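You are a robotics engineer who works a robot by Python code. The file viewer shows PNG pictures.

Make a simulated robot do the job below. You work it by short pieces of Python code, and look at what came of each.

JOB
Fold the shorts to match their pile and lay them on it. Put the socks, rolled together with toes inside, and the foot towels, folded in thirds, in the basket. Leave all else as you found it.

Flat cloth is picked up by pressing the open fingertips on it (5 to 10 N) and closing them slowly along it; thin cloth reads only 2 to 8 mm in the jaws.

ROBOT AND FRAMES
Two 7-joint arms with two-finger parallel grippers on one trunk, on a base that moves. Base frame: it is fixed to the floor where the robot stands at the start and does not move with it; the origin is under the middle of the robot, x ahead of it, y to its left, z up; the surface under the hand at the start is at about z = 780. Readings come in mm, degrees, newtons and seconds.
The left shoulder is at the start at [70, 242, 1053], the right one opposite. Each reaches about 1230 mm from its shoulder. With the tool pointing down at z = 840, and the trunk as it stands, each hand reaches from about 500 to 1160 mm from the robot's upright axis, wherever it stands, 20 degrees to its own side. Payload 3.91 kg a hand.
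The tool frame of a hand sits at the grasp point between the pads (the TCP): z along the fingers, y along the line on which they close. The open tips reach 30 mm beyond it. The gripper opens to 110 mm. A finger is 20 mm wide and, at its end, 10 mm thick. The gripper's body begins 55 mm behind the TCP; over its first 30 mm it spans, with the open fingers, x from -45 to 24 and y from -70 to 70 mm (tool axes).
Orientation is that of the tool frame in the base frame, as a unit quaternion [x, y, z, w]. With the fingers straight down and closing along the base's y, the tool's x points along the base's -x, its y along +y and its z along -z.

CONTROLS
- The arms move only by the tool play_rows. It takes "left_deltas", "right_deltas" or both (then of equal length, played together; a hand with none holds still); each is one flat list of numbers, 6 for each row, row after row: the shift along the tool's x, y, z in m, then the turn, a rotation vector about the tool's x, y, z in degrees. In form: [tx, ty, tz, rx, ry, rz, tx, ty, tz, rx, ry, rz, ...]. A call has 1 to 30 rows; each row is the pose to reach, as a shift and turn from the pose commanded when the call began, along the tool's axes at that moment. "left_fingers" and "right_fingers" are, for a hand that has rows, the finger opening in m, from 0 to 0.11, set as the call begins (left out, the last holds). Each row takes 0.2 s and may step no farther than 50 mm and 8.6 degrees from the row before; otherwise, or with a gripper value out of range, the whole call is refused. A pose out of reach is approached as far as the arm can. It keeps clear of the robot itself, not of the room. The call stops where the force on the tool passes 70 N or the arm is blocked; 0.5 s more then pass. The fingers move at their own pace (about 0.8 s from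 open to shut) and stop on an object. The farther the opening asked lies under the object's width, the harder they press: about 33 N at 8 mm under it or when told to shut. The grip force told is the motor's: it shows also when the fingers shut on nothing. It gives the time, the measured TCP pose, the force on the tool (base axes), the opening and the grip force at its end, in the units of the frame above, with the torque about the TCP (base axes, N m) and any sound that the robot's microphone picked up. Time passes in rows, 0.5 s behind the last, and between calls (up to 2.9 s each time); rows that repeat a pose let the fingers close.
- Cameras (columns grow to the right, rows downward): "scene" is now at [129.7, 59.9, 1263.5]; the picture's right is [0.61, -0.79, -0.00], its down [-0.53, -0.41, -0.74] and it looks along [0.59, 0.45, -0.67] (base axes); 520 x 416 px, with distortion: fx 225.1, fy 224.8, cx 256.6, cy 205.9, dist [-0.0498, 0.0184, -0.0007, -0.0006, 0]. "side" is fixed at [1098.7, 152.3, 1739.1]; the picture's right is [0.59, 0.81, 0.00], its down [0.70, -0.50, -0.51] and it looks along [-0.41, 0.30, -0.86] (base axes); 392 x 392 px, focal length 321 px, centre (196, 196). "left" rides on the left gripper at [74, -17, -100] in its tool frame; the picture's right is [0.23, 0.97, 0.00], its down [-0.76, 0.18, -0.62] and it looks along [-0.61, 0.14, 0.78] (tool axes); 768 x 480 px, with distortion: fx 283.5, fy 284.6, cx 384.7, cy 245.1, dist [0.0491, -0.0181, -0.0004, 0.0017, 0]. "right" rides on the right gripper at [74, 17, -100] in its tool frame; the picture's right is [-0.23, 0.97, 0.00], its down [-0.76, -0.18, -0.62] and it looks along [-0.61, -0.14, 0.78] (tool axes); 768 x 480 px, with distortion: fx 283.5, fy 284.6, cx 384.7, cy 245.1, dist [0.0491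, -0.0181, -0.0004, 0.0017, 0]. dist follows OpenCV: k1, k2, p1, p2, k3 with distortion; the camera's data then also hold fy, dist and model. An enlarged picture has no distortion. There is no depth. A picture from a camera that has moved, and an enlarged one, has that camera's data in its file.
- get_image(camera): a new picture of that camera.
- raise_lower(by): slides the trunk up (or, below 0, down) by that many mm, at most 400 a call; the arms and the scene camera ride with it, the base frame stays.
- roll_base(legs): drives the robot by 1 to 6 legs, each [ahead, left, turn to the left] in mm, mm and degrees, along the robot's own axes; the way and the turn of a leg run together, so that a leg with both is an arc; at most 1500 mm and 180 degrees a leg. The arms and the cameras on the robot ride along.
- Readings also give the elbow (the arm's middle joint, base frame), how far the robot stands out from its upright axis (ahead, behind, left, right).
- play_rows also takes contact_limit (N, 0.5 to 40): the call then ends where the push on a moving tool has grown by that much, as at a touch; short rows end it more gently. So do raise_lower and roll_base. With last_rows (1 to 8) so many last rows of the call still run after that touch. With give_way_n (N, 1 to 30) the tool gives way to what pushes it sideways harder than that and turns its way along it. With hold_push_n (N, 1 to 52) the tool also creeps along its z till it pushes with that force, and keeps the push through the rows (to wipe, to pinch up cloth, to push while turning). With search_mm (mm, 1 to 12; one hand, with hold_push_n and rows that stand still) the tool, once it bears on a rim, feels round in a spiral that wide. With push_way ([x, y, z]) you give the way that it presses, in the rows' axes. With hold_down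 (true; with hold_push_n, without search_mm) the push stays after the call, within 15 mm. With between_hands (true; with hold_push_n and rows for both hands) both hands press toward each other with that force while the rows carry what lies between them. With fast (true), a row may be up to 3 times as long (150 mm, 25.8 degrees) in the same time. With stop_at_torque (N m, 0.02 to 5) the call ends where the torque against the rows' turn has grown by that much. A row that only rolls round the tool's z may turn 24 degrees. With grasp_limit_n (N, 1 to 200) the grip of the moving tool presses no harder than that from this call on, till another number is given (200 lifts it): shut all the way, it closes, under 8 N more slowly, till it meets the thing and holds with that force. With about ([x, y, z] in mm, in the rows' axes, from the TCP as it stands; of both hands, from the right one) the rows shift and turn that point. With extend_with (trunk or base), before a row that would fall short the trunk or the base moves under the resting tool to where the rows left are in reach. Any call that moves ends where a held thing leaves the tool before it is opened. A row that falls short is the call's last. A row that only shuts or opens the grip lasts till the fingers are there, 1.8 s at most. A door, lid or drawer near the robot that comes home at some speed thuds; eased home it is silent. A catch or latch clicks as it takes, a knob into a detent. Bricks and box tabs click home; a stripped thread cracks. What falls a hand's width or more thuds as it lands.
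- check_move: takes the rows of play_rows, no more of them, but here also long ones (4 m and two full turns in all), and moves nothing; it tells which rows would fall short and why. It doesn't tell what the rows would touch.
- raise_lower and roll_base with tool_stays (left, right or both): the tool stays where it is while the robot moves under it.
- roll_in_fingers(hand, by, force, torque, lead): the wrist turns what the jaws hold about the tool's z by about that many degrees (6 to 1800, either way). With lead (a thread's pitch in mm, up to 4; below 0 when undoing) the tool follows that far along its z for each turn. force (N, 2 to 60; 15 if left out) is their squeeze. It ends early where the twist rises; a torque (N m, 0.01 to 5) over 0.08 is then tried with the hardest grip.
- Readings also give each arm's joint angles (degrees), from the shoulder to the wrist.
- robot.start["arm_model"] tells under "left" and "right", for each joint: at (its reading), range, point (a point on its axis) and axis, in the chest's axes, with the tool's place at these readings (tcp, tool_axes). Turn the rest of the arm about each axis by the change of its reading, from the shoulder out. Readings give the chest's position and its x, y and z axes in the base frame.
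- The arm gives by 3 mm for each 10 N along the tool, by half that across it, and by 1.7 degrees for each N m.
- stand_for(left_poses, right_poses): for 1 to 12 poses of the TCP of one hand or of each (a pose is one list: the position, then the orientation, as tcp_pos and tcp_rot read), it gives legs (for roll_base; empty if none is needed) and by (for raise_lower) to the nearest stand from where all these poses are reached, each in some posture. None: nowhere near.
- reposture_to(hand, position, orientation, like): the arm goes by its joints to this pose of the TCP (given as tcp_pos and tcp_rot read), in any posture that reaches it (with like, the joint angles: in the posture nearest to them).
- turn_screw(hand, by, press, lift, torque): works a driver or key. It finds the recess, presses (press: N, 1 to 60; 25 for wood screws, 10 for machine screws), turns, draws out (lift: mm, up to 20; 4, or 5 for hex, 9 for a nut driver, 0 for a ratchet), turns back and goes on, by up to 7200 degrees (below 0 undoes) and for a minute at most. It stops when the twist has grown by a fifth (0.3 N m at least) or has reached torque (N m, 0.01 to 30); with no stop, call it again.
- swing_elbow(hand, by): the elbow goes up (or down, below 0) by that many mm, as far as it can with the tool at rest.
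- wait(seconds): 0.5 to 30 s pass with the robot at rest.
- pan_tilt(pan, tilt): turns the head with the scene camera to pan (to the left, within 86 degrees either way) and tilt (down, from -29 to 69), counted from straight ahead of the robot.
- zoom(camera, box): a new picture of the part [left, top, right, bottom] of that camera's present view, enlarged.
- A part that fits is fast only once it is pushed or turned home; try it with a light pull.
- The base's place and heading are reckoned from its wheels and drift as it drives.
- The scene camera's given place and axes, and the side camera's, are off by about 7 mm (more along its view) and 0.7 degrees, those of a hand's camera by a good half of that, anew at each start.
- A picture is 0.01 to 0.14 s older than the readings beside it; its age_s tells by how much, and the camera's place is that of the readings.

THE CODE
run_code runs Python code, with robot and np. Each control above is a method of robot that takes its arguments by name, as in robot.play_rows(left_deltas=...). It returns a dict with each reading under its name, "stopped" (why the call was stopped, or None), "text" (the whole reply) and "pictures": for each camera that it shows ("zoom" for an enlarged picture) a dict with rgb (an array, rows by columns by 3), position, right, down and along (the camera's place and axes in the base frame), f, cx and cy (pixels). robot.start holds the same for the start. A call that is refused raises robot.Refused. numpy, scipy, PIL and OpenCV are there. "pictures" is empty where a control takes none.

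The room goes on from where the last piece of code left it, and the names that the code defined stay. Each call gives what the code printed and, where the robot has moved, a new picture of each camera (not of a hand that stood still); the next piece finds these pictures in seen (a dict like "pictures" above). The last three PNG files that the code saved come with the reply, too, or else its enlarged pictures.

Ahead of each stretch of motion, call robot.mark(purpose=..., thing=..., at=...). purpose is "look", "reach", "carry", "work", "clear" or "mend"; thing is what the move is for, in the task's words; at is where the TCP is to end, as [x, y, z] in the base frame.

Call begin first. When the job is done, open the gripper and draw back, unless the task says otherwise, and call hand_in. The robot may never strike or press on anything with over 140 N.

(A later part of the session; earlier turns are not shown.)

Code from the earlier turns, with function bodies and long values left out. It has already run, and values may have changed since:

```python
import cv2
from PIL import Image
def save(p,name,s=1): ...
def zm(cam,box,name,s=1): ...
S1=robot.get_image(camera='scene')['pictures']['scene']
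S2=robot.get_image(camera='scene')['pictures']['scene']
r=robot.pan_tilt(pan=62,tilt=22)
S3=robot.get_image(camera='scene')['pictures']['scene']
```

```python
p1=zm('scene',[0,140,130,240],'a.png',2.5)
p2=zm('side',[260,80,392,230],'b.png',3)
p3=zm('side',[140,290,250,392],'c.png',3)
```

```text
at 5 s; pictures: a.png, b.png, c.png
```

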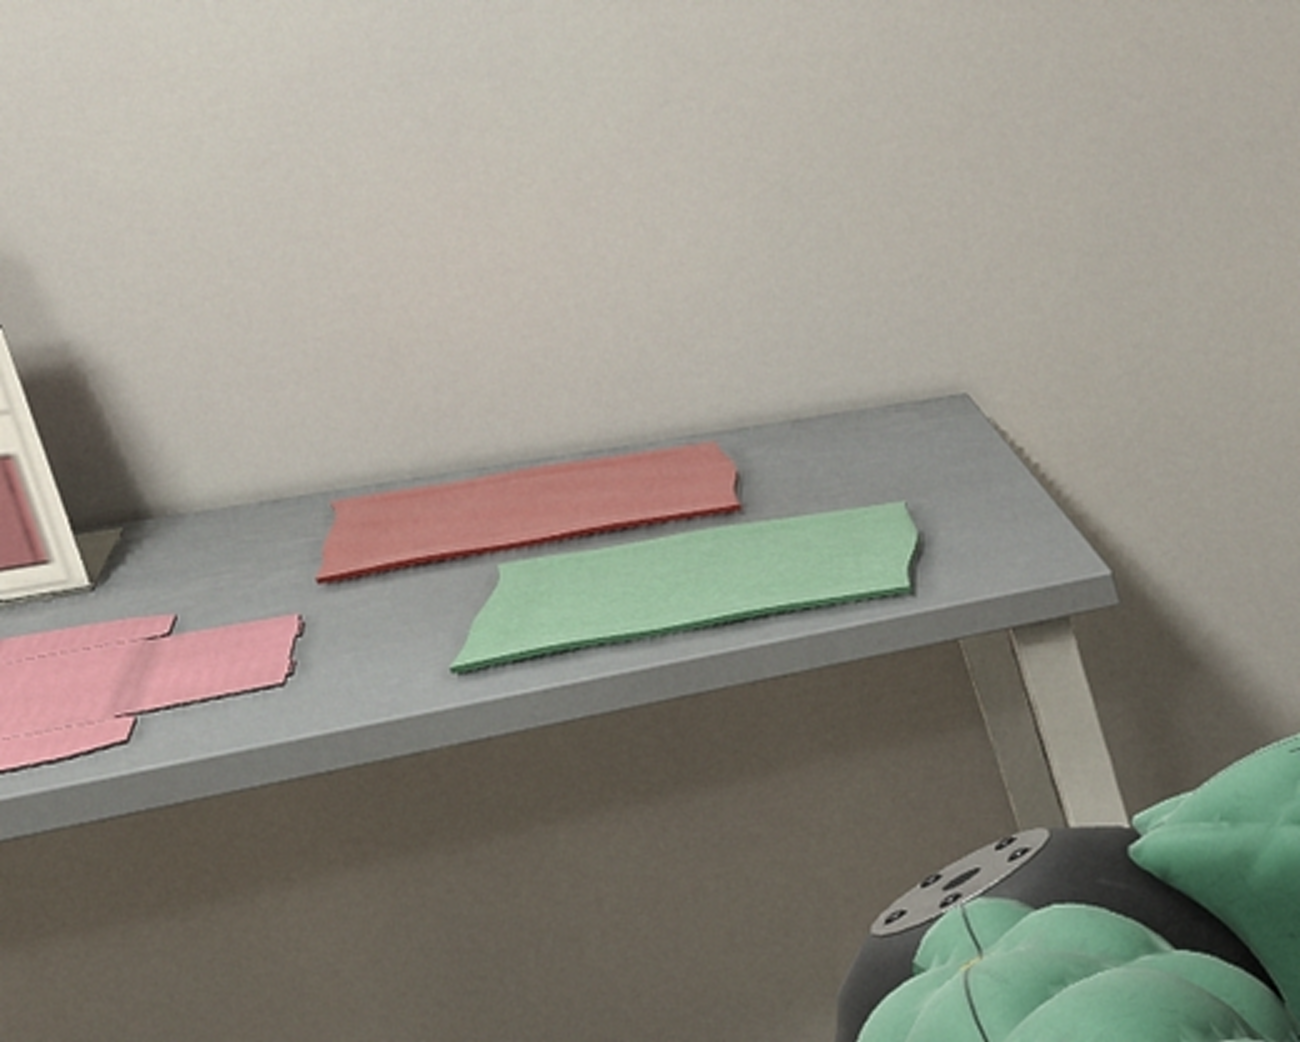

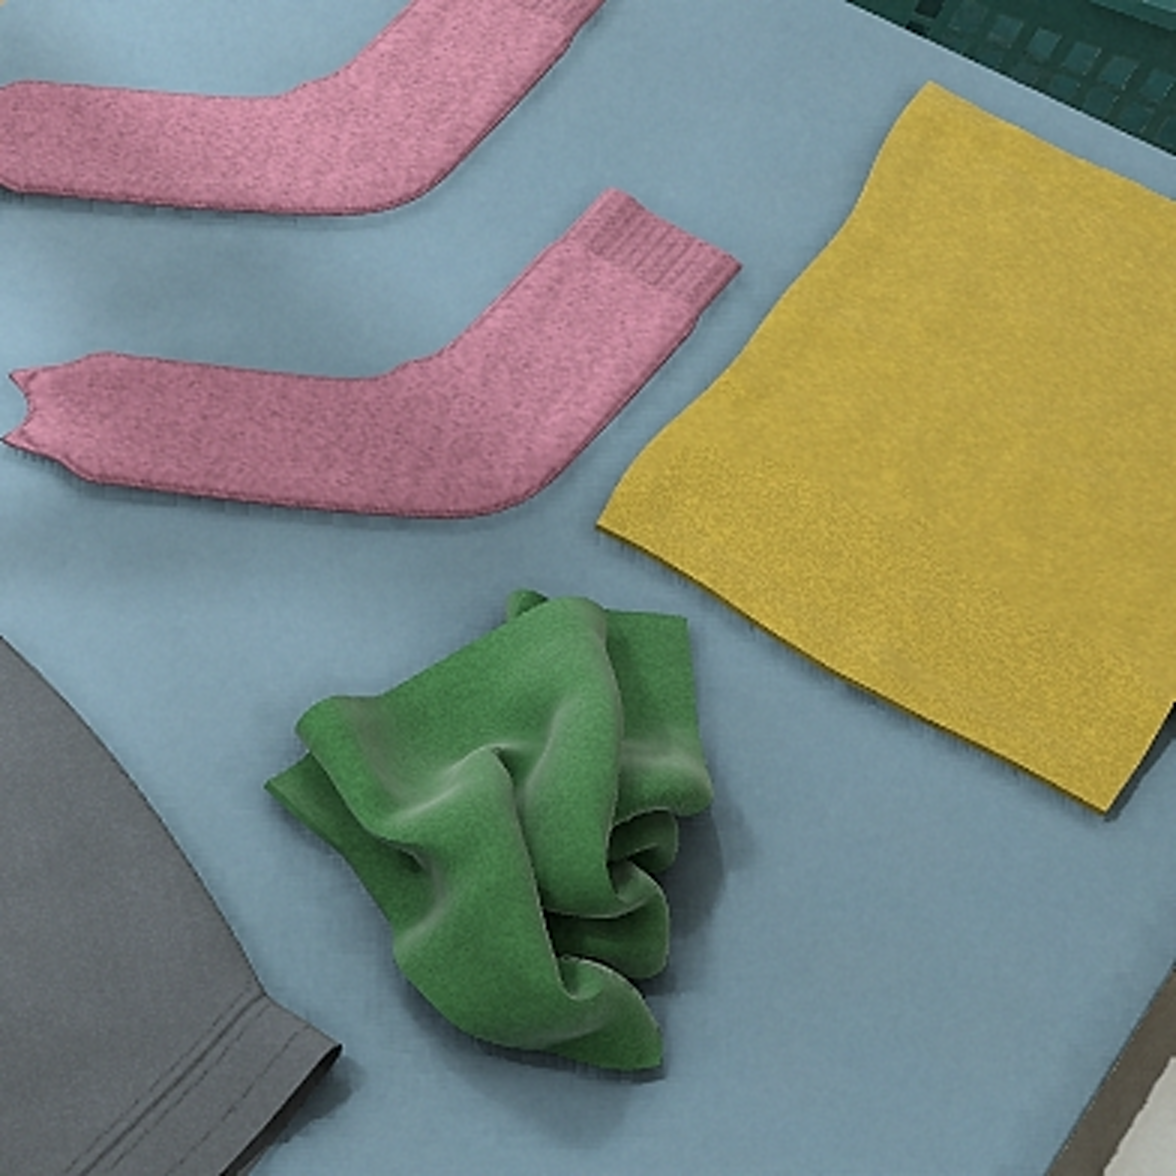

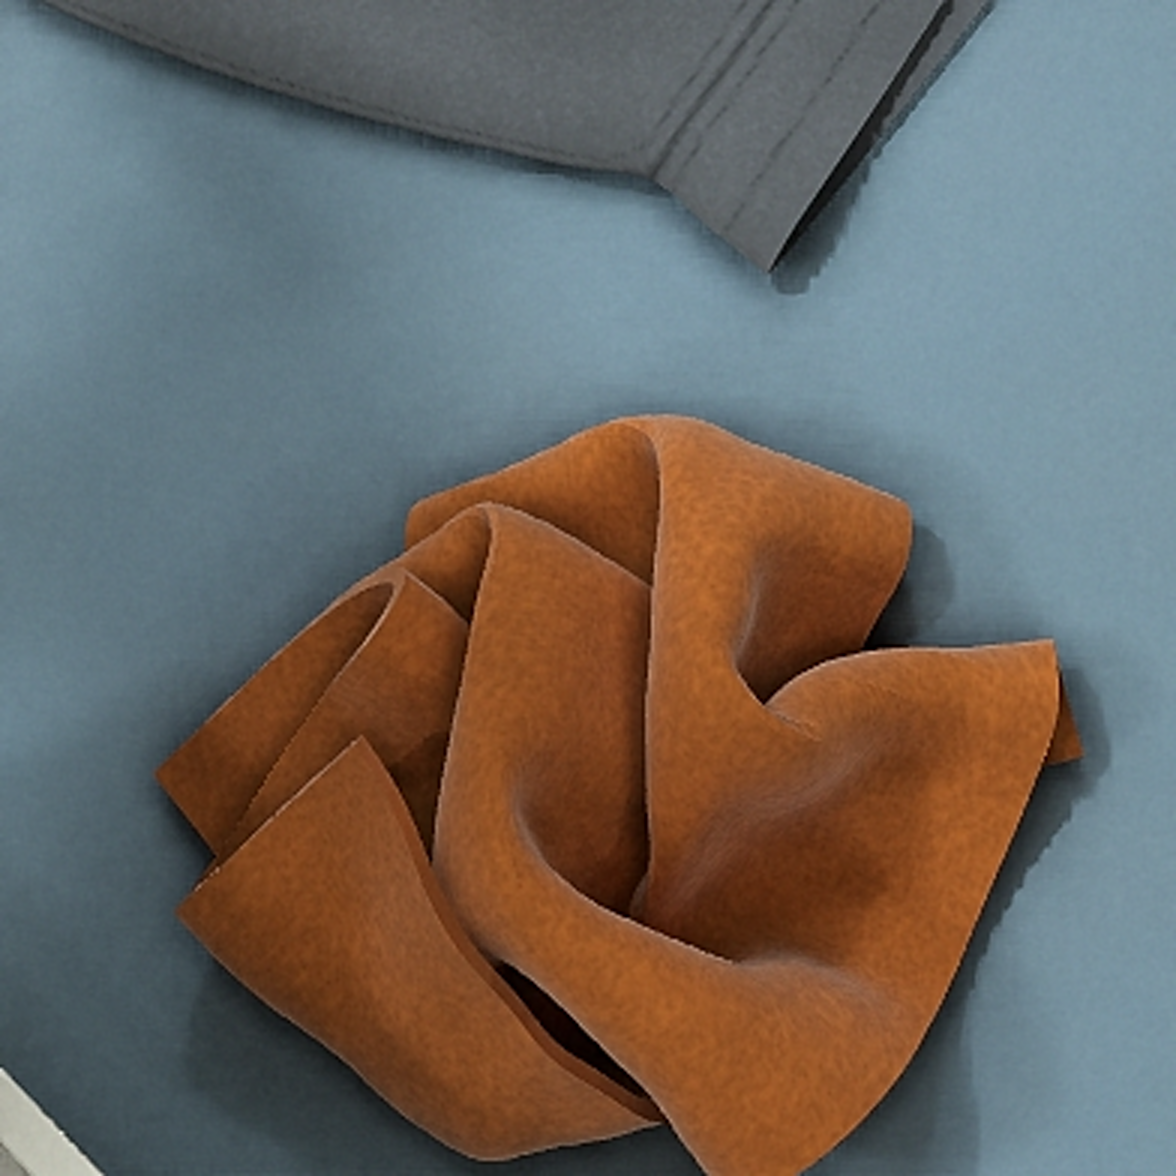

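```python
from scipy.spatial.transform import Rotation as Rot, Slerp
def proj(p,P):
    P=np.asarray(P,float); d=P-np.asarray(p['position'])
    x=d@np.asarray(p['right']); y=d@np.asarray(p['down']); z=d@np.asarray(p['along'])
    z=np.where(z<1,1e-6,z)
    x=x/z; y=y/z
    if 'dist' in p and p['dist'] is not None:
        k1,k2,p1,p2,k3=p['dist']; r2=x*x+y*y
        bad=r2>3.2
        rad=1+k1*r2+k2*r2*r2+k3*r2**3
        x,y=x*rad+2*p1*x*y+p2*(r2+2*x*x), y*rad+p1*(r2+2*y*y)+2*p2*x*y
        x=np.where(bad,1e3,x)
    return np.stack([p['cx']+p['f']*x,p['cy']+p.get('fy',p['f'])*y],-1)
def ray(p,u,v):
    x=(u-p['cx'])/p['f']; y=(v-p['cy'])/p.get('fy',p['f'])
    if 'dist' in p and p['dist'] is not None:
        x,y=cv2.undistortPointsIter(np.array([[[x,y]]],float),np.eye(3),np.array(p['dist']),None,None,(3,50,1e-9))[0,0]
    d=x*np.asarray(p['right'])+y*np.asarray(p['down'])+np.asarray(p['along'])
    return d/np.linalg.norm(d)
def back(p,u,v,z=780):
    d=ray(p,u,v); o=np.asarray(p['position']); return o+d*(z-o[2])/d[2]
def tri(obs):
    A=np.zeros((3,3)); b=np.zeros(3)
    for p,u,v in obs:
        d=ray(p,u,v); M=np.eye(3)-np.outer(d,d); A+=M; b+=M@np.asarray(p['position'])
    X=np.linalg.solve(A,b)
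    res=[np.linalg.norm(np.cross(X-np.asarray(p['position']),ray(p,u,v))) for p,u,v in obs]
    return X,res
def ortho(ps,xr,yr,z=780,s=1.0,grid=50,name=None,gain=1.0):
    # picture: up = +x, left = +y
    if isinstance(ps,dict): ps=[ps]
    H=int((xr[1]-xr[0])*s); W=int((yr[1]-yr[0])*s)
    X=xr[1]-np.arange(H)/s; Y=yr[1]-np.arange(W)/s
    P=np.stack(np.broadcast_arrays(X[:,None],Y[None,:],np.full((H,W),float(z))),-1)
    out=np.zeros((H,W,3),np.uint8)
    for p in ps:
        uv=proj(p,P).astype(np.float32); h,w=p['rgb'].shape[:2]
        m=(uv[...,0]>=1)&(uv[...,0]<w-2)&(uv[...,1]>=1)&(uv[...,1]<h-2)
        im=cv2.remap(p['rgb'],uv[...,0],uv[...,1],cv2.INTER_CUBIC)
        out[m]=im[m]
    if gain!=1: out=np.clip(out*gain,0,255).astype(np.uint8)
    raw=out.copy()
    if grid:
        ov=out.copy()
        for x in range(int(np.ceil(xr[0]/grid)*grid),int(xr[1])+1,grid):
            r=int(round((xr[1]-x)*s)); cv2.line(ov,(0,r),(W,r),(255,255,255),1)
        for y in range(int(np.ceil(yr[0]/grid)*grid),int(yr[1])+1,grid):
            c=int(round((yr[1]-y)*s)); cv2.line(ov,(c,0),(c,H),(255,255,255),1)
        out=cv2.addWeighted(ov,0.25,out,0.75,0)
        for x in range(int(np.ceil(xr[0]/grid)*grid),int(xr[1])+1,grid):
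            r=int(round((xr[1]-x)*s)); cv2.putText(out,str(x),(2,r-2),0,0.42,(255,255,0),1,cv2.LINE_AA)
        for y in range(int(np.ceil(yr[0]/grid)*grid),int(yr[1])+1,grid):
            c=int(round((yr[1]-y)*s)); cv2.putText(out,str(y),(c+2,12),0,0.42,(255,255,0),1,cv2.LINE_AA)
    if name: Image.fromarray(out).save(name)
    return raw
def tiles(cam,xr,yr,z=780,n=3):
    g=robot.get_image(camera=cam)['pictures'][cam]
    h,w=g['rgb'].shape[:2]
    X,Y=np.meshgrid(np.linspace(*xr,20),np.linspace(*yr,20))
    uv=proj(g,np.stack([X,Y,np.full_like(X,z)],-1)).reshape(-1,2)
    u0,v0=np.clip(uv.min(0),0,[w,h]); u1,v1=np.clip(uv.max(0),0,[w,h])
    tw,th=w/n,h/n
    nu=max(1,int(np.ceil((u1-u0)/(tw*0.9)))); nv=max(1,int(np.ceil((v1-v0)/(th*0.9))))
    out=[g]
    for a in np.linspace(u0,max(u0,u1-tw),nu):
        for b in np.linspace(v0,max(v0,v1-th),nv):
            a=min(a,w-tw); b=min(b,h-th)
            out.append(robot.zoom(camera=cam,box=[int(a),int(b),int(a+tw),int(b+th)])['pictures']['zoom'])
    return out
T0=tiles('side',(250,1150),(-450,1250))
ortho(T0,(250,1150),(-450,1250),s=0.9,grid=100,name='a.png')
S0=robot.start['pictures']['scene']
ortho([S3,S1,S0],(250,1150),(-650,1250),s=0.8,grid=100,name='b.png')
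ortho([S2,S1],(250,1150),(-650,650),s=1,grid=100,name='c.png')
```

```text
code7:38: RuntimeWarning: overflow encountered in cast
  uv=proj(p,P).astype(np.float32); h,w=p['rgb'].shape[:2]
at 5 s; pictures: a.png, b.png, c.png
```

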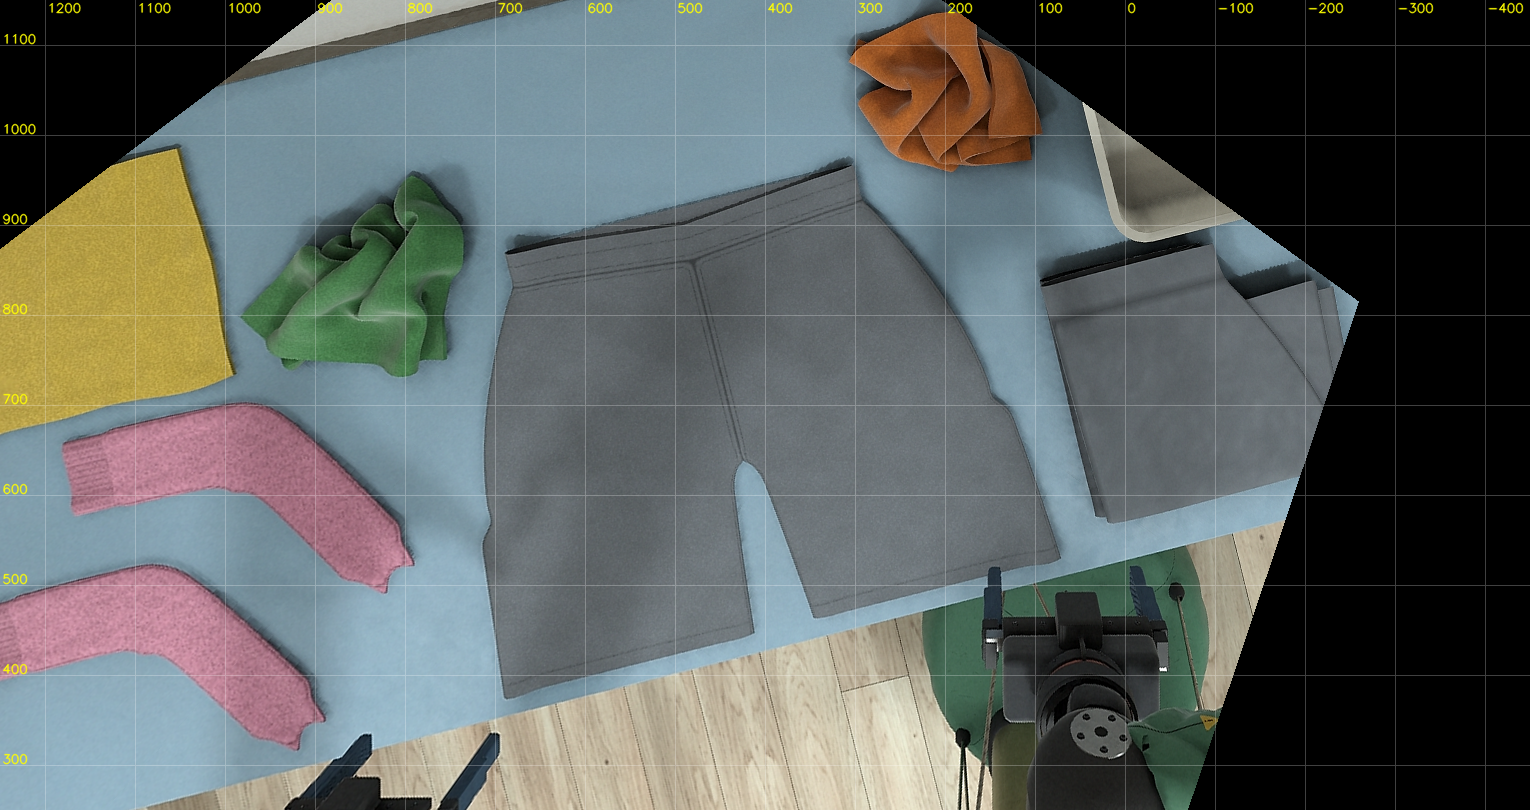

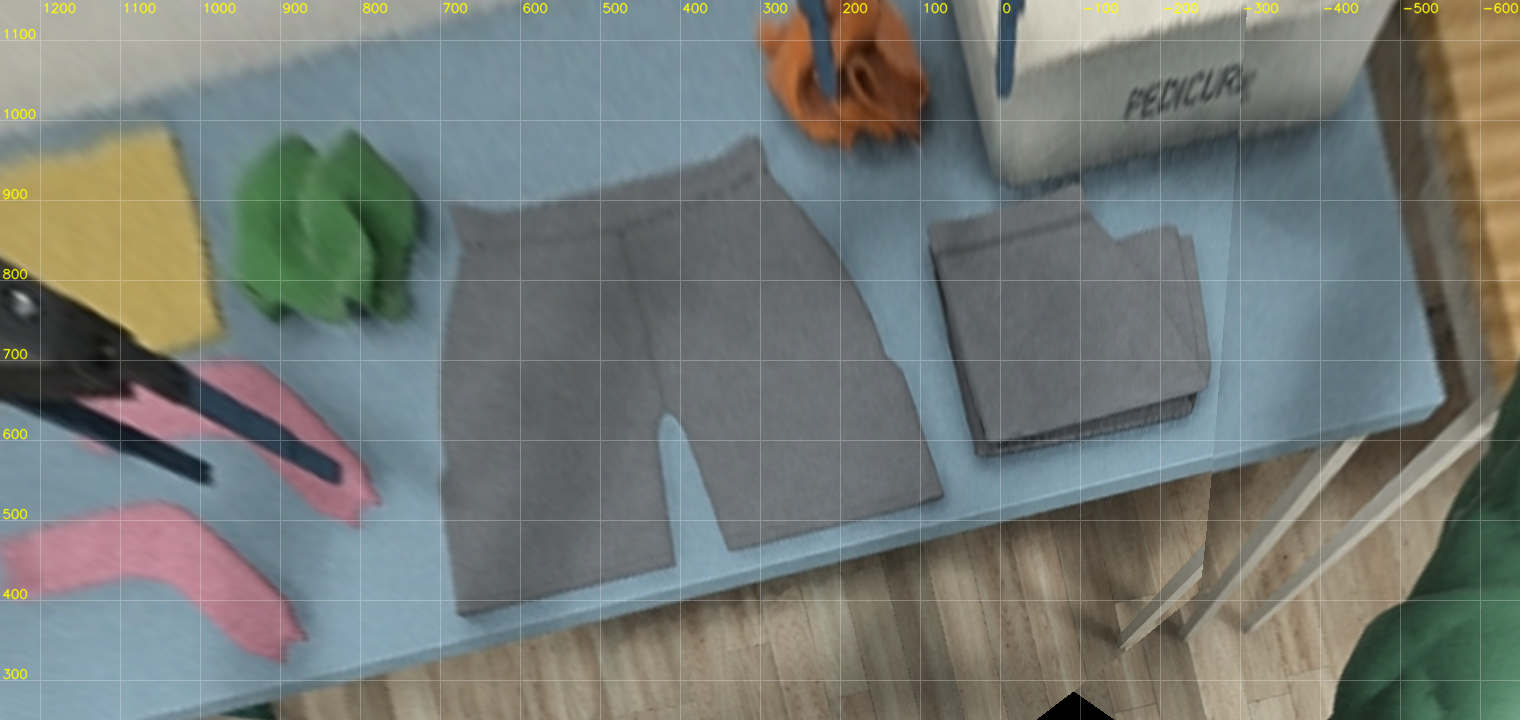

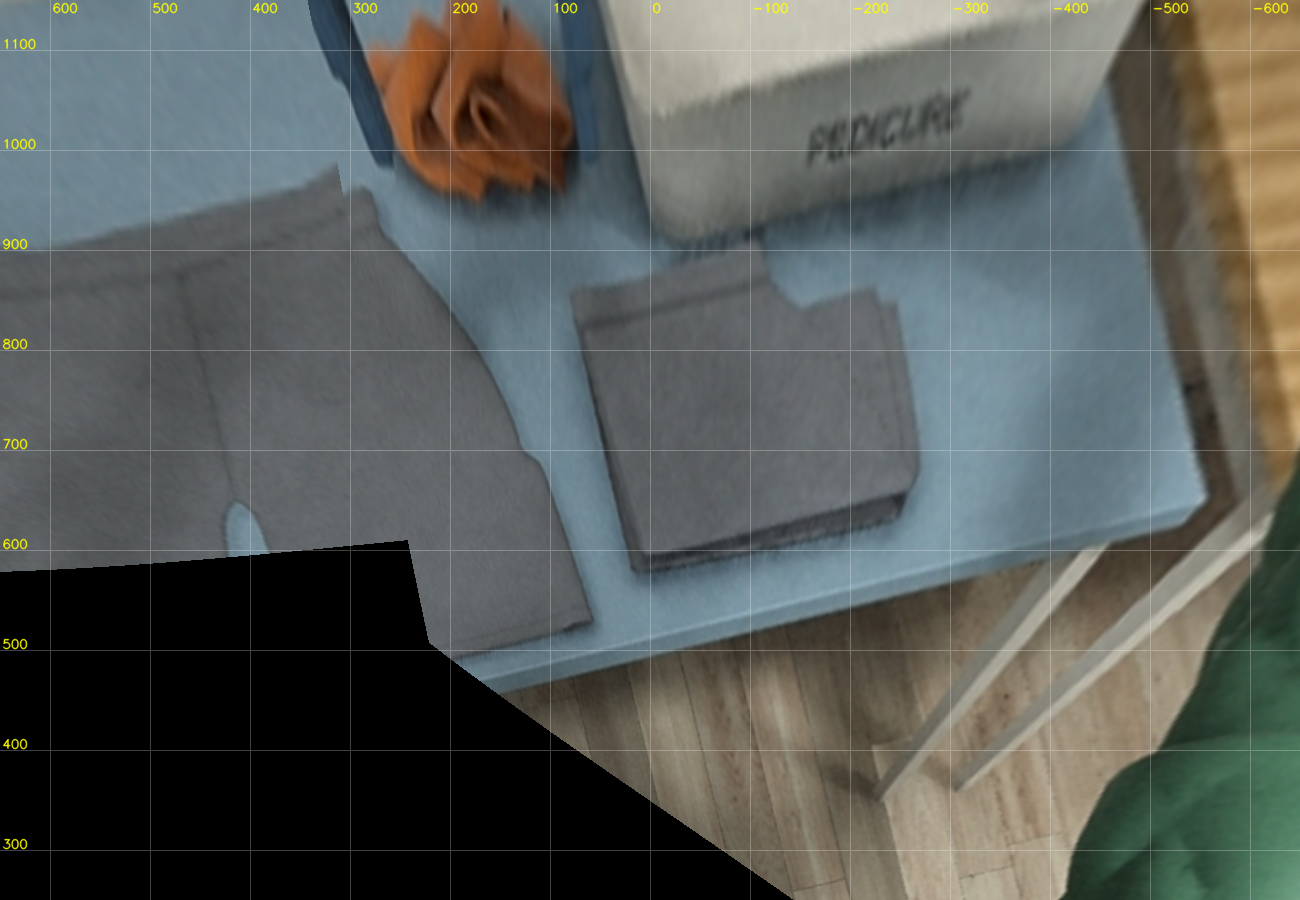

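```python
pa=zm('side',[0,250,142,392],'a.png',3)
pb=zm('right',[110,40,440,300],'b.png',1.8)
pc=zm('side',[40,300,132,392],'c.png',3)
```

```text
at 5 s; pictures: a.png, b.png, c.png
```

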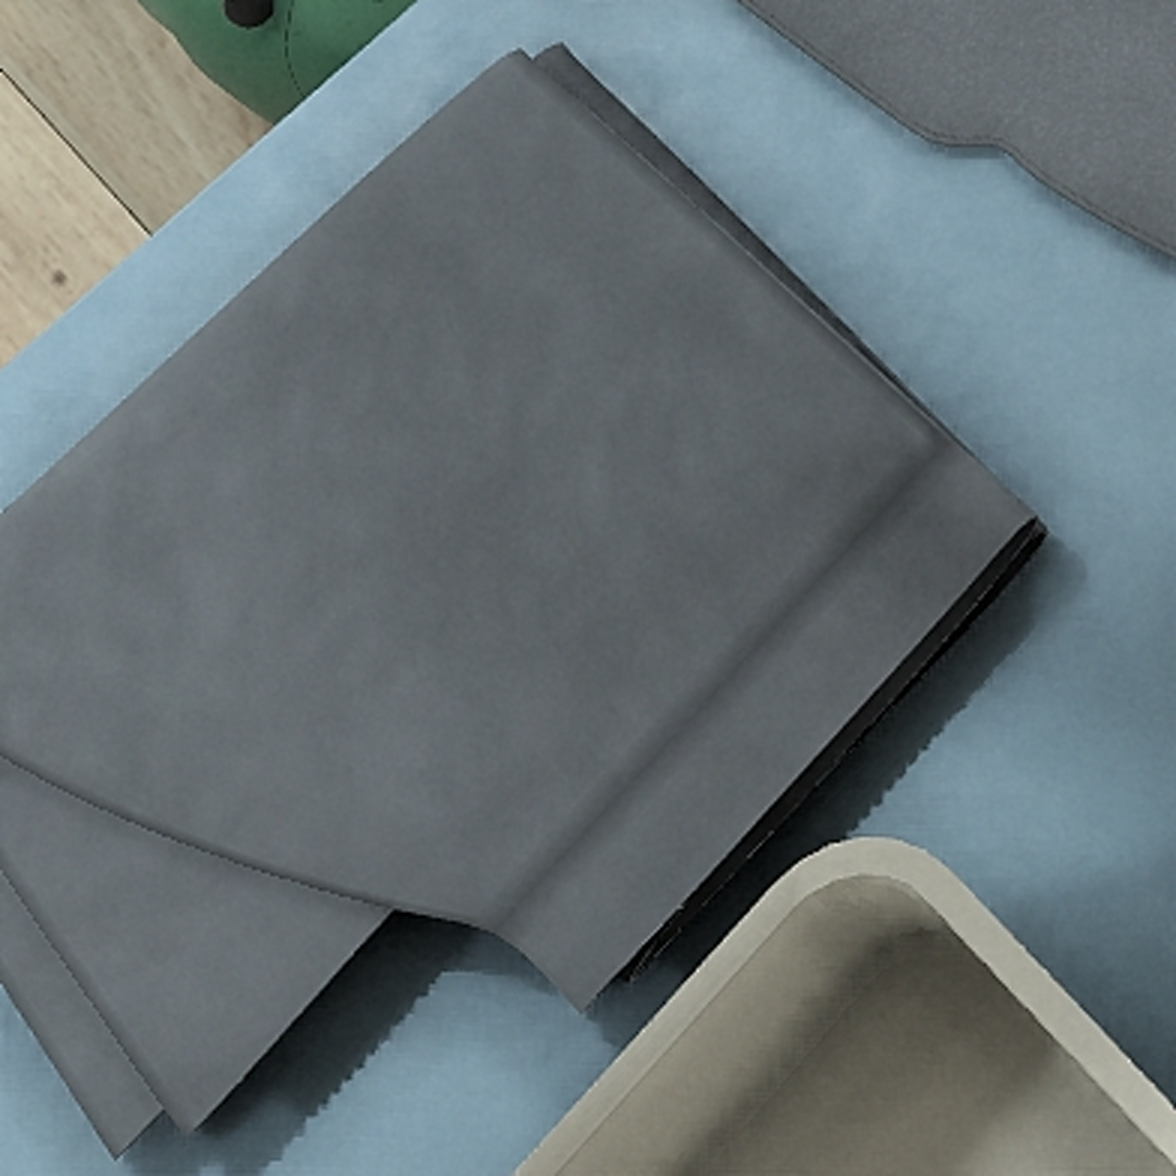

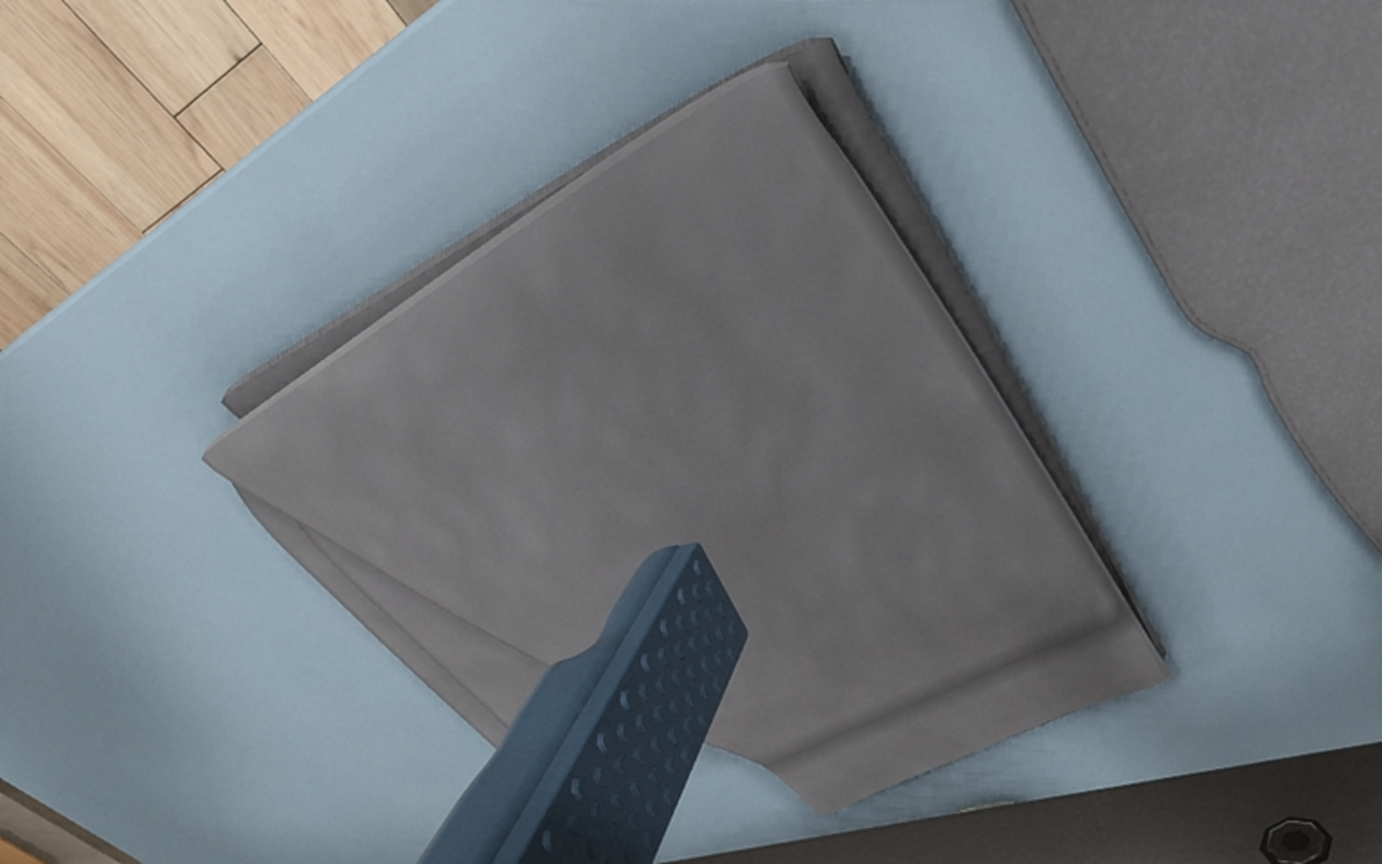

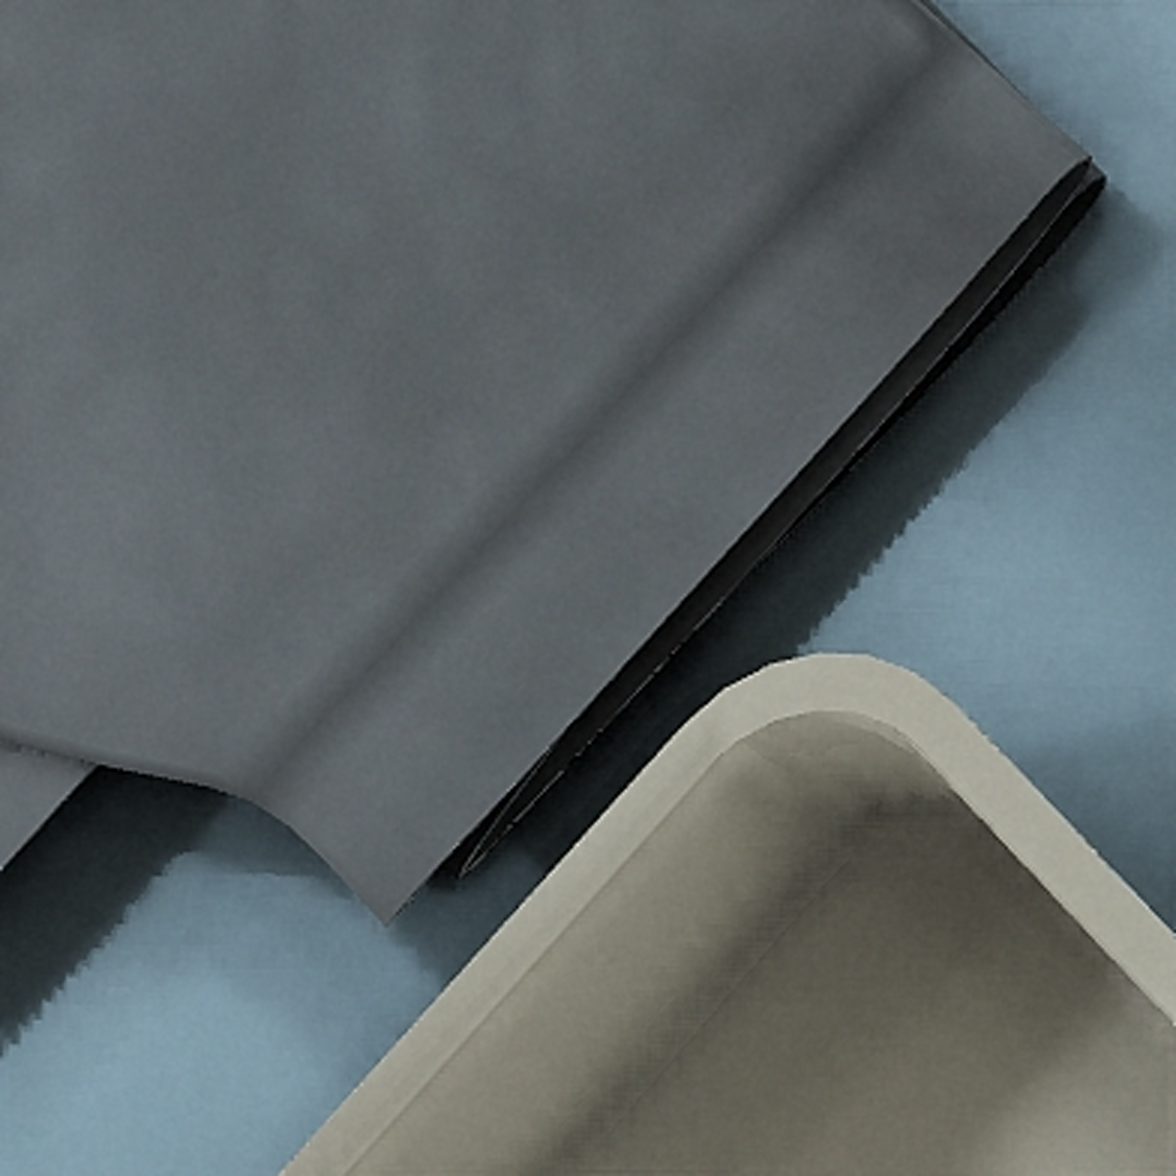

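```python
import warnings; warnings.filterwarnings('ignore')
TH=np.radians(14.1)
RT=np.array([[np.cos(TH),-np.sin(TH),0],[np.sin(TH),np.cos(TH),0],[0,0,1]])  # table->base
def T2B(p): return RT@np.asarray(p,float)
def B2T(p): return RT.T@np.asarray(p,float)
def camT(p):
    q=dict(p)
    for k in ['position','right','down','along']: q[k]=B2T(p[k])
    return q
np.set_printoptions(precision=1,suppress=True,linewidth=150)
def px(u,v,s): return ((u+.5)/s-.5,(v+.5)/s-.5)
for nm,obs in dict(nl=[(pa,520,50,3),(pb,780,62,1.8),(S1,330,778,2.5)],wl=[(pa,1035,517,3),(pb,1170,680,1.8),(S1,232,655,2.5)],wr=[(pa,583,1015,3),(pb,825,812,1.8),(S1,375,582,2.5)],nr=[(pb,203,458,1.8),(S1,542,635,2.5)],hem=[(pa,190,1135,3),(S1,462,573,2.5)],lownl=[(pa,560,45,3),(pb,825,38,1.8),(S1,322,795,2.5)]).items():
    X,res=tri([(camT(p),*px(u,v,s)) for p,u,v,s in obs]); print(nm,X,np.array(res))
for nm,obs in dict(bnl=[(pa,872,840,3),(S1,288,572,2.5),(S2,705,797,2.5)],bnr=[(S1,542,453,2.5),(S2,978,757,2.5)]).items():
    X,res=tri([(camT(p),*px(u,v,s)) for p,u,v,s in obs]); print(nm,X,np.array(res))
for z in (860,870):
    print(z,[back(camT(S1),*px(u,v,2.5),z) for u,v in [(288,572),(542,453),(443,411),(208,482)]])
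ortho([camT(p) for p in T0],(480,1320),(-450,1200),s=0.95,grid=50,name='a.png')
ortho([camT(robot.start['pictures']['left'])],(480,1320),(100,1200),s=1.2,grid=50,name='b.png')
ortho([camT(robot.start['pictures']['right'])],(480,1320),(-700,500),s=1.2,grid=50,name='c.png')
```

```text
nl [ 564.2 -129.3  794. ] [9.2 1.2 8.5]
wl [ 832.9 -120.9  788.6] [8.8 2.3 9.8]
wr [ 833.3 -311.9  791.1] [5.4 3.1 8.3]
nr [ 565.9 -405.3  793.3] [2.5 2.5]
hem [ 764.  -412.4  788. ] [6.9 6.9]
lownl [ 565.4 -117.8  778.3] [8.7 1.3 8.4]
bnl [ 877.4 -223.2  846.4] [13.8  8.7 11.1]
bnr [ 981.  -760.3  807.5] [0.9 0.9]
860 [array([ 840.8, -222.4,  860. ]), array([ 885.1, -684.1,  860. ]), array([1224. , -687.8,  860. ]), array([1216.2, -231.3,  860. ])]
870 [array([ 823.9, -219.1,  870. ]), array([ 867. , -669.9,  870. ]), array([1197.9, -673.5,  870. ]), array([1190.4, -227.8,  870. ])]
at 5 s; pictures: a.png, b.png, c.png
```

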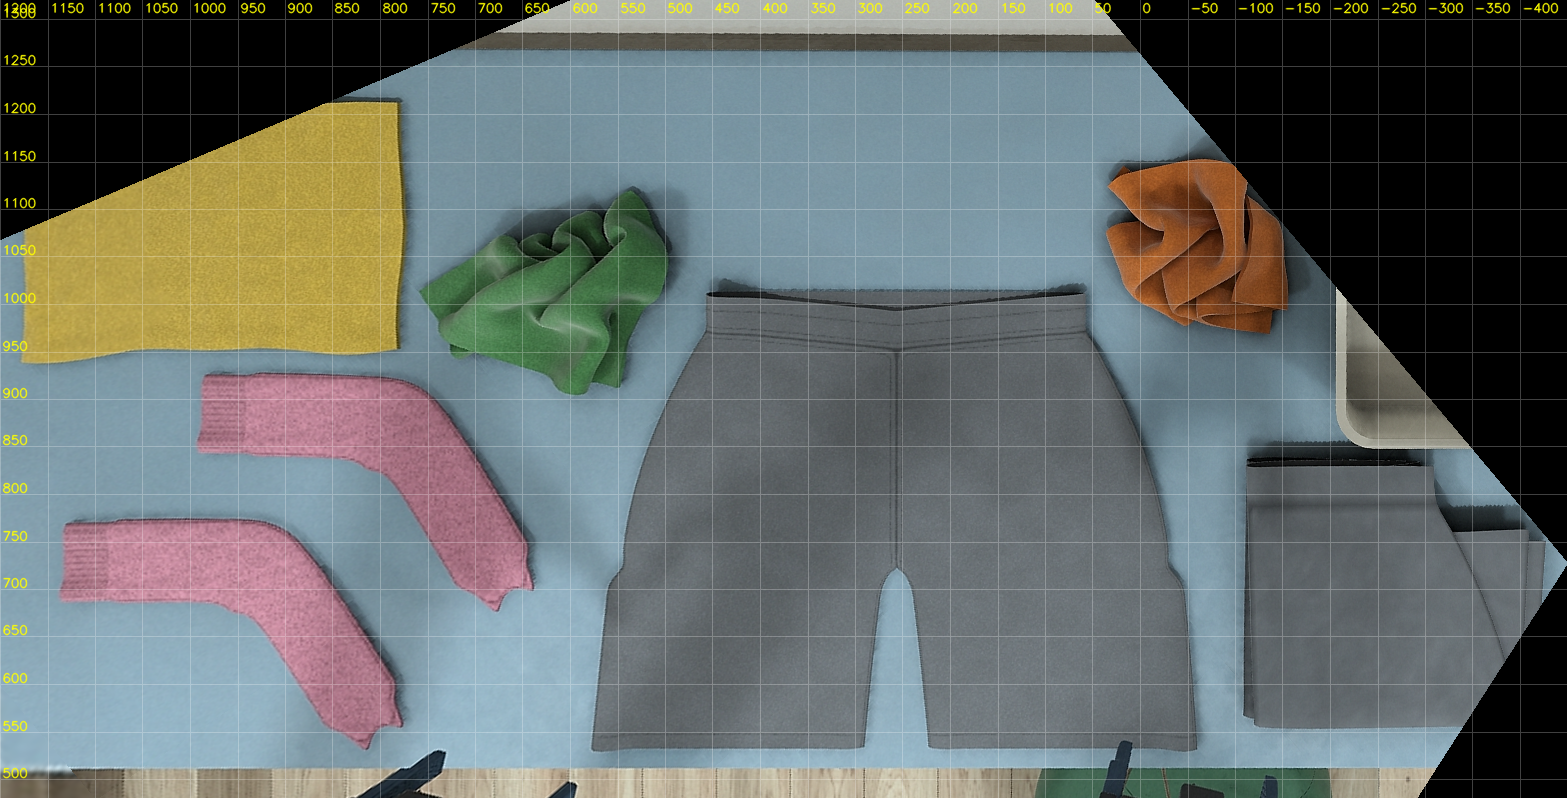

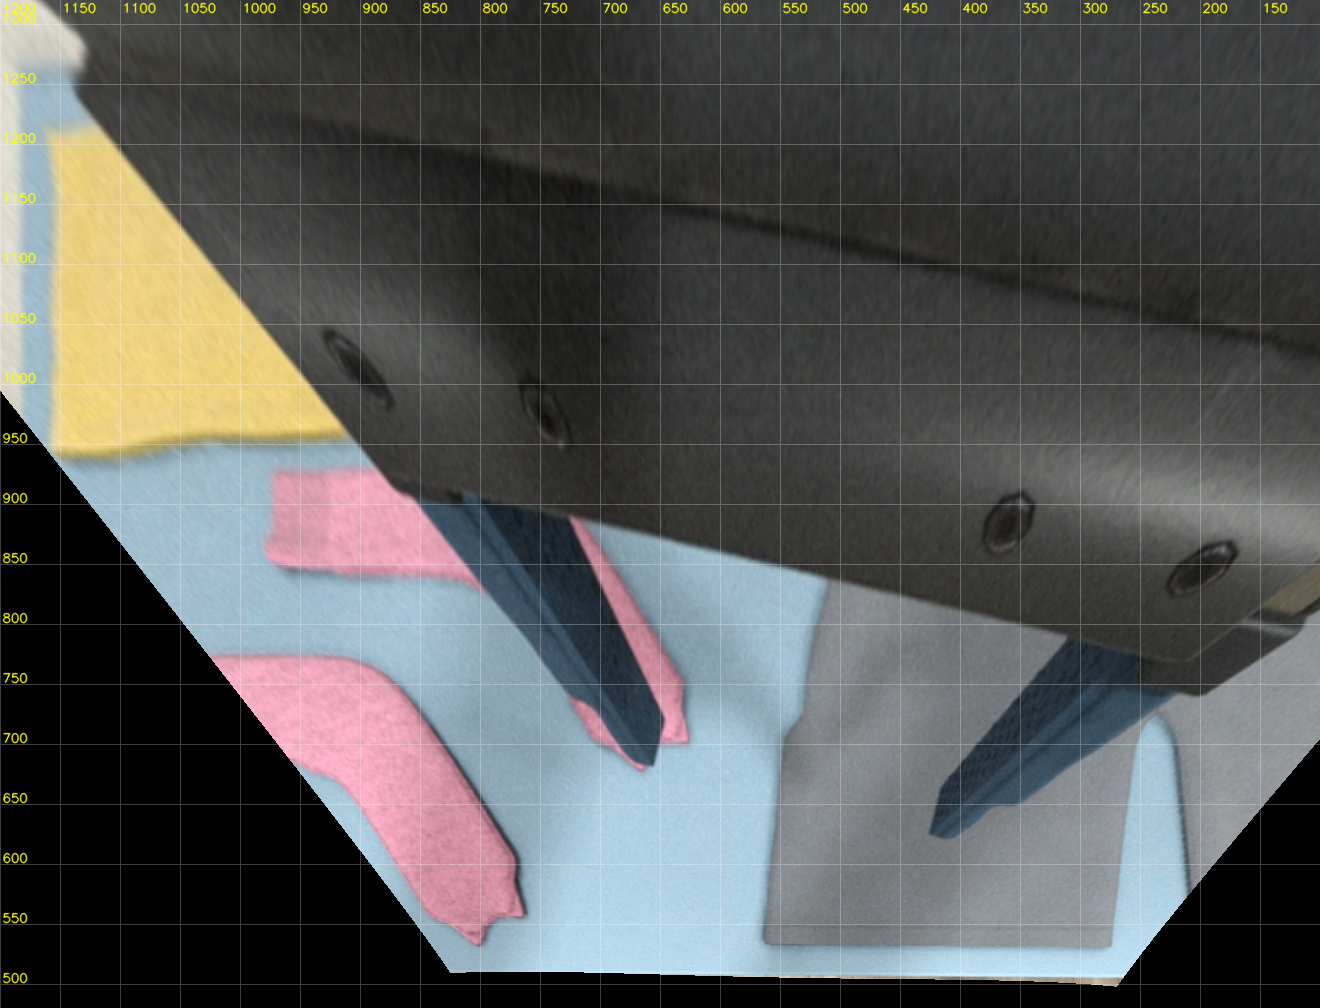

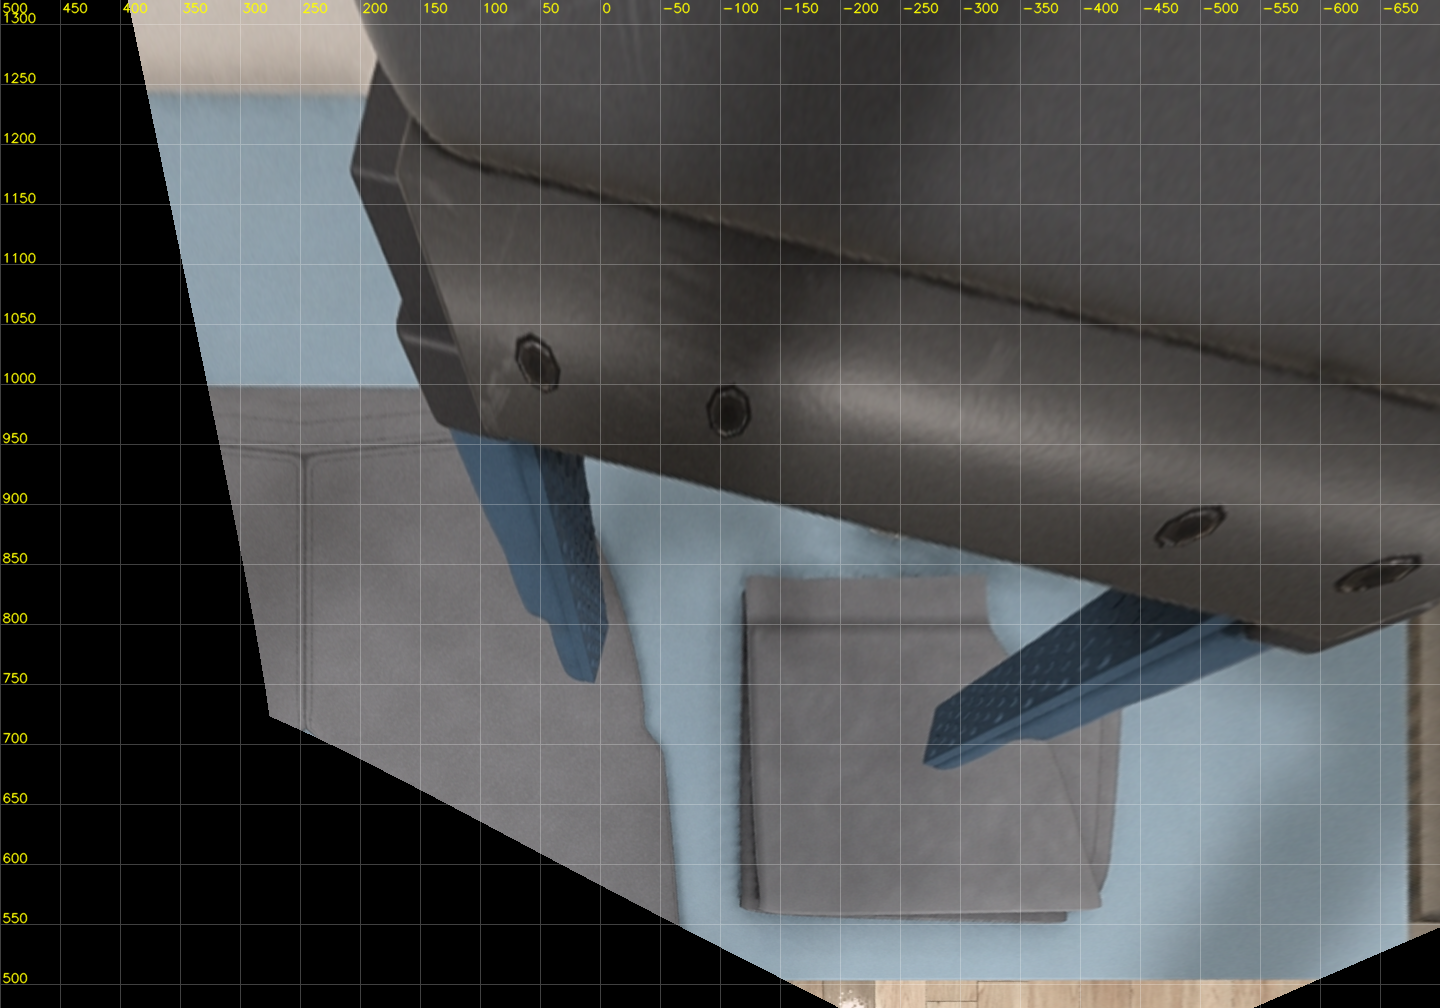

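```python
AM=robot.start['arm_model']
from scipy.optimize import least_squares
def fk(h,q,chest=None):
    m=AM[h]; R=np.eye(3); t=np.zeros(3); pts=[]; axs=[]
    for i in range(7):
        a=np.array(m['axis'][i]); a=a/np.linalg.norm(a); p=np.array(m['point'][i])
        pts.append(R@p+t); axs.append(R@a)
        Ri=Rot.from_rotvec(a*np.radians(q[i]-m['at'][i])).as_matrix()
        t=R@(p-Ri@p)+t; R=R@Ri
    P=R@np.array(m['tcp'])+t; A=R@np.array(m['tool_axes']).T
    pts=np.array(pts); axs=np.array(axs)
    if chest is not None:
        c,C=chest; P=C@P+c; A=C@A; pts=pts@C.T+c; axs=axs@C.T
    return P,A,pts,axs
st=robot.start
ch=(np.array(st['chest position']),np.array(st['chest axes']).T)
for h in ('left','right'):
    P,A,pts,axs=fk(h,st[h+'_joint angles'],ch); print(h,P,st[h+'_tcp_pos']); print(pts)
    print(np.linalg.norm(pts[3]-pts[1]),np.linalg.norm(pts[5]-pts[3]),np.linalg.norm(P-pts[5]))
    for q in ([0]*7,[0,0,0,90,0,0,0],[90,0,0,0,0,0,0],[0,90,0,0,0,0,0]):
        P,A,pts,axs=fk(h,q); print(q,P,pts[3],np.round(A,2).T.tolist())
qa=zm('side',[175,55,245,125],'a.png',2)
qb=zm('side',[15,180,105,270],'b.png',2)
```

```text
left [429.7 671.4 959.3] [435.8, 675.2, 952.6]
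[[  70.   155.9 1053.3]
 [  70.1  242.5 1053.4]
 [  29.9  397.3 1026.2]
 [ -30.1  769.3  974.1]
 [ 123.6  762.  1030.7]
 [ 428.3  670.7 1149.4]
 [ 428.7  670.9 1094.4]]
542.074813957478 500.5824722648317 190.02697237097252
[0, 0, 0, 0, 0, 0, 0] [   71.2   243.1 -1227.8] [ 103.7  240.3 -538.3] [[-1.0, -0.0, -0.01], [-0.0, 1.0, 0.0], [0.01, 0.0, -1.0]]
[0, 0, 0, 90, 0, 0, 0] [ 793.1  240.3 -570.8] [ 103.7  240.3 -538.3] [[0.01, 0.0, -1.0], [-0.0, 1.0, 0.0], [1.0, 0.0, 0.01]]
[90, 0, 0, 0, 0, 0, 0] [1293.   237.8   10.3] [603.5 237.8  42.8] [[0.01, 0.0, -1.0], [0.0, 1.0, 0.0], [1.0, -0.0, 0.01]]
[0, 90, 0, 0, 0, 0, 0] [  63.  1468.     7.3] [100.1 778.8   4.7] [[-1.0, -0.0, -0.01], [-0.01, -0.0, 1.0], [-0.0, 1.0, 0.0]]
right [ 629.7   76.1 1035.8] [636.5, 79.9, 1029.9]
[[  70.  -155.9 1053.4]
 [  70.  -242.5 1053.3]
 [ 216.3 -305.4 1084.2]
 [ 571.  -418.1 1162.9]
 [ 613.9 -262.  1189. ]
 [ 628.4   75.1 1225.8]
 [ 628.8   75.4 1170.8]]
542.130719650528 500.5350911436954 189.92655817695768
[0, 0, 0, 0, 0, 0, 0] [   71.2  -241.6 -1229.7] [ 103.8 -244.6 -540.4] [[-1.0, -0.0, -0.01], [-0.0, 1.0, 0.0], [0.01, 0.0, -1.0]]
[0, 0, 0, 90, 0, 0, 0] [ 793.1 -244.5 -573. ] [ 103.8 -244.6 -540.4] [[0.01, 0.0, -1.0], [0.0, 1.0, 0.0], [1.0, -0.0, 0.01]]
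[90, 0, 0, 0, 0, 0, 0] [1292.9 -246.9    8.4] [ 603.6 -247.1   40.9] [[0.01, 0.0, -1.0], [0.0, 1.0, 0.0], [1.0, -0.0, 0.01]]
[0, 90, 0, 0, 0, 0, 0] [   63.  -1476.9    -5.3] [ 100.2 -787.8   -2. ] [[-1.0, 0.0, -0.01], [0.01, 0.0, -1.0], [-0.0, -1.0, -0.0]]
at 5 s; pictures: a.png, b.png
```

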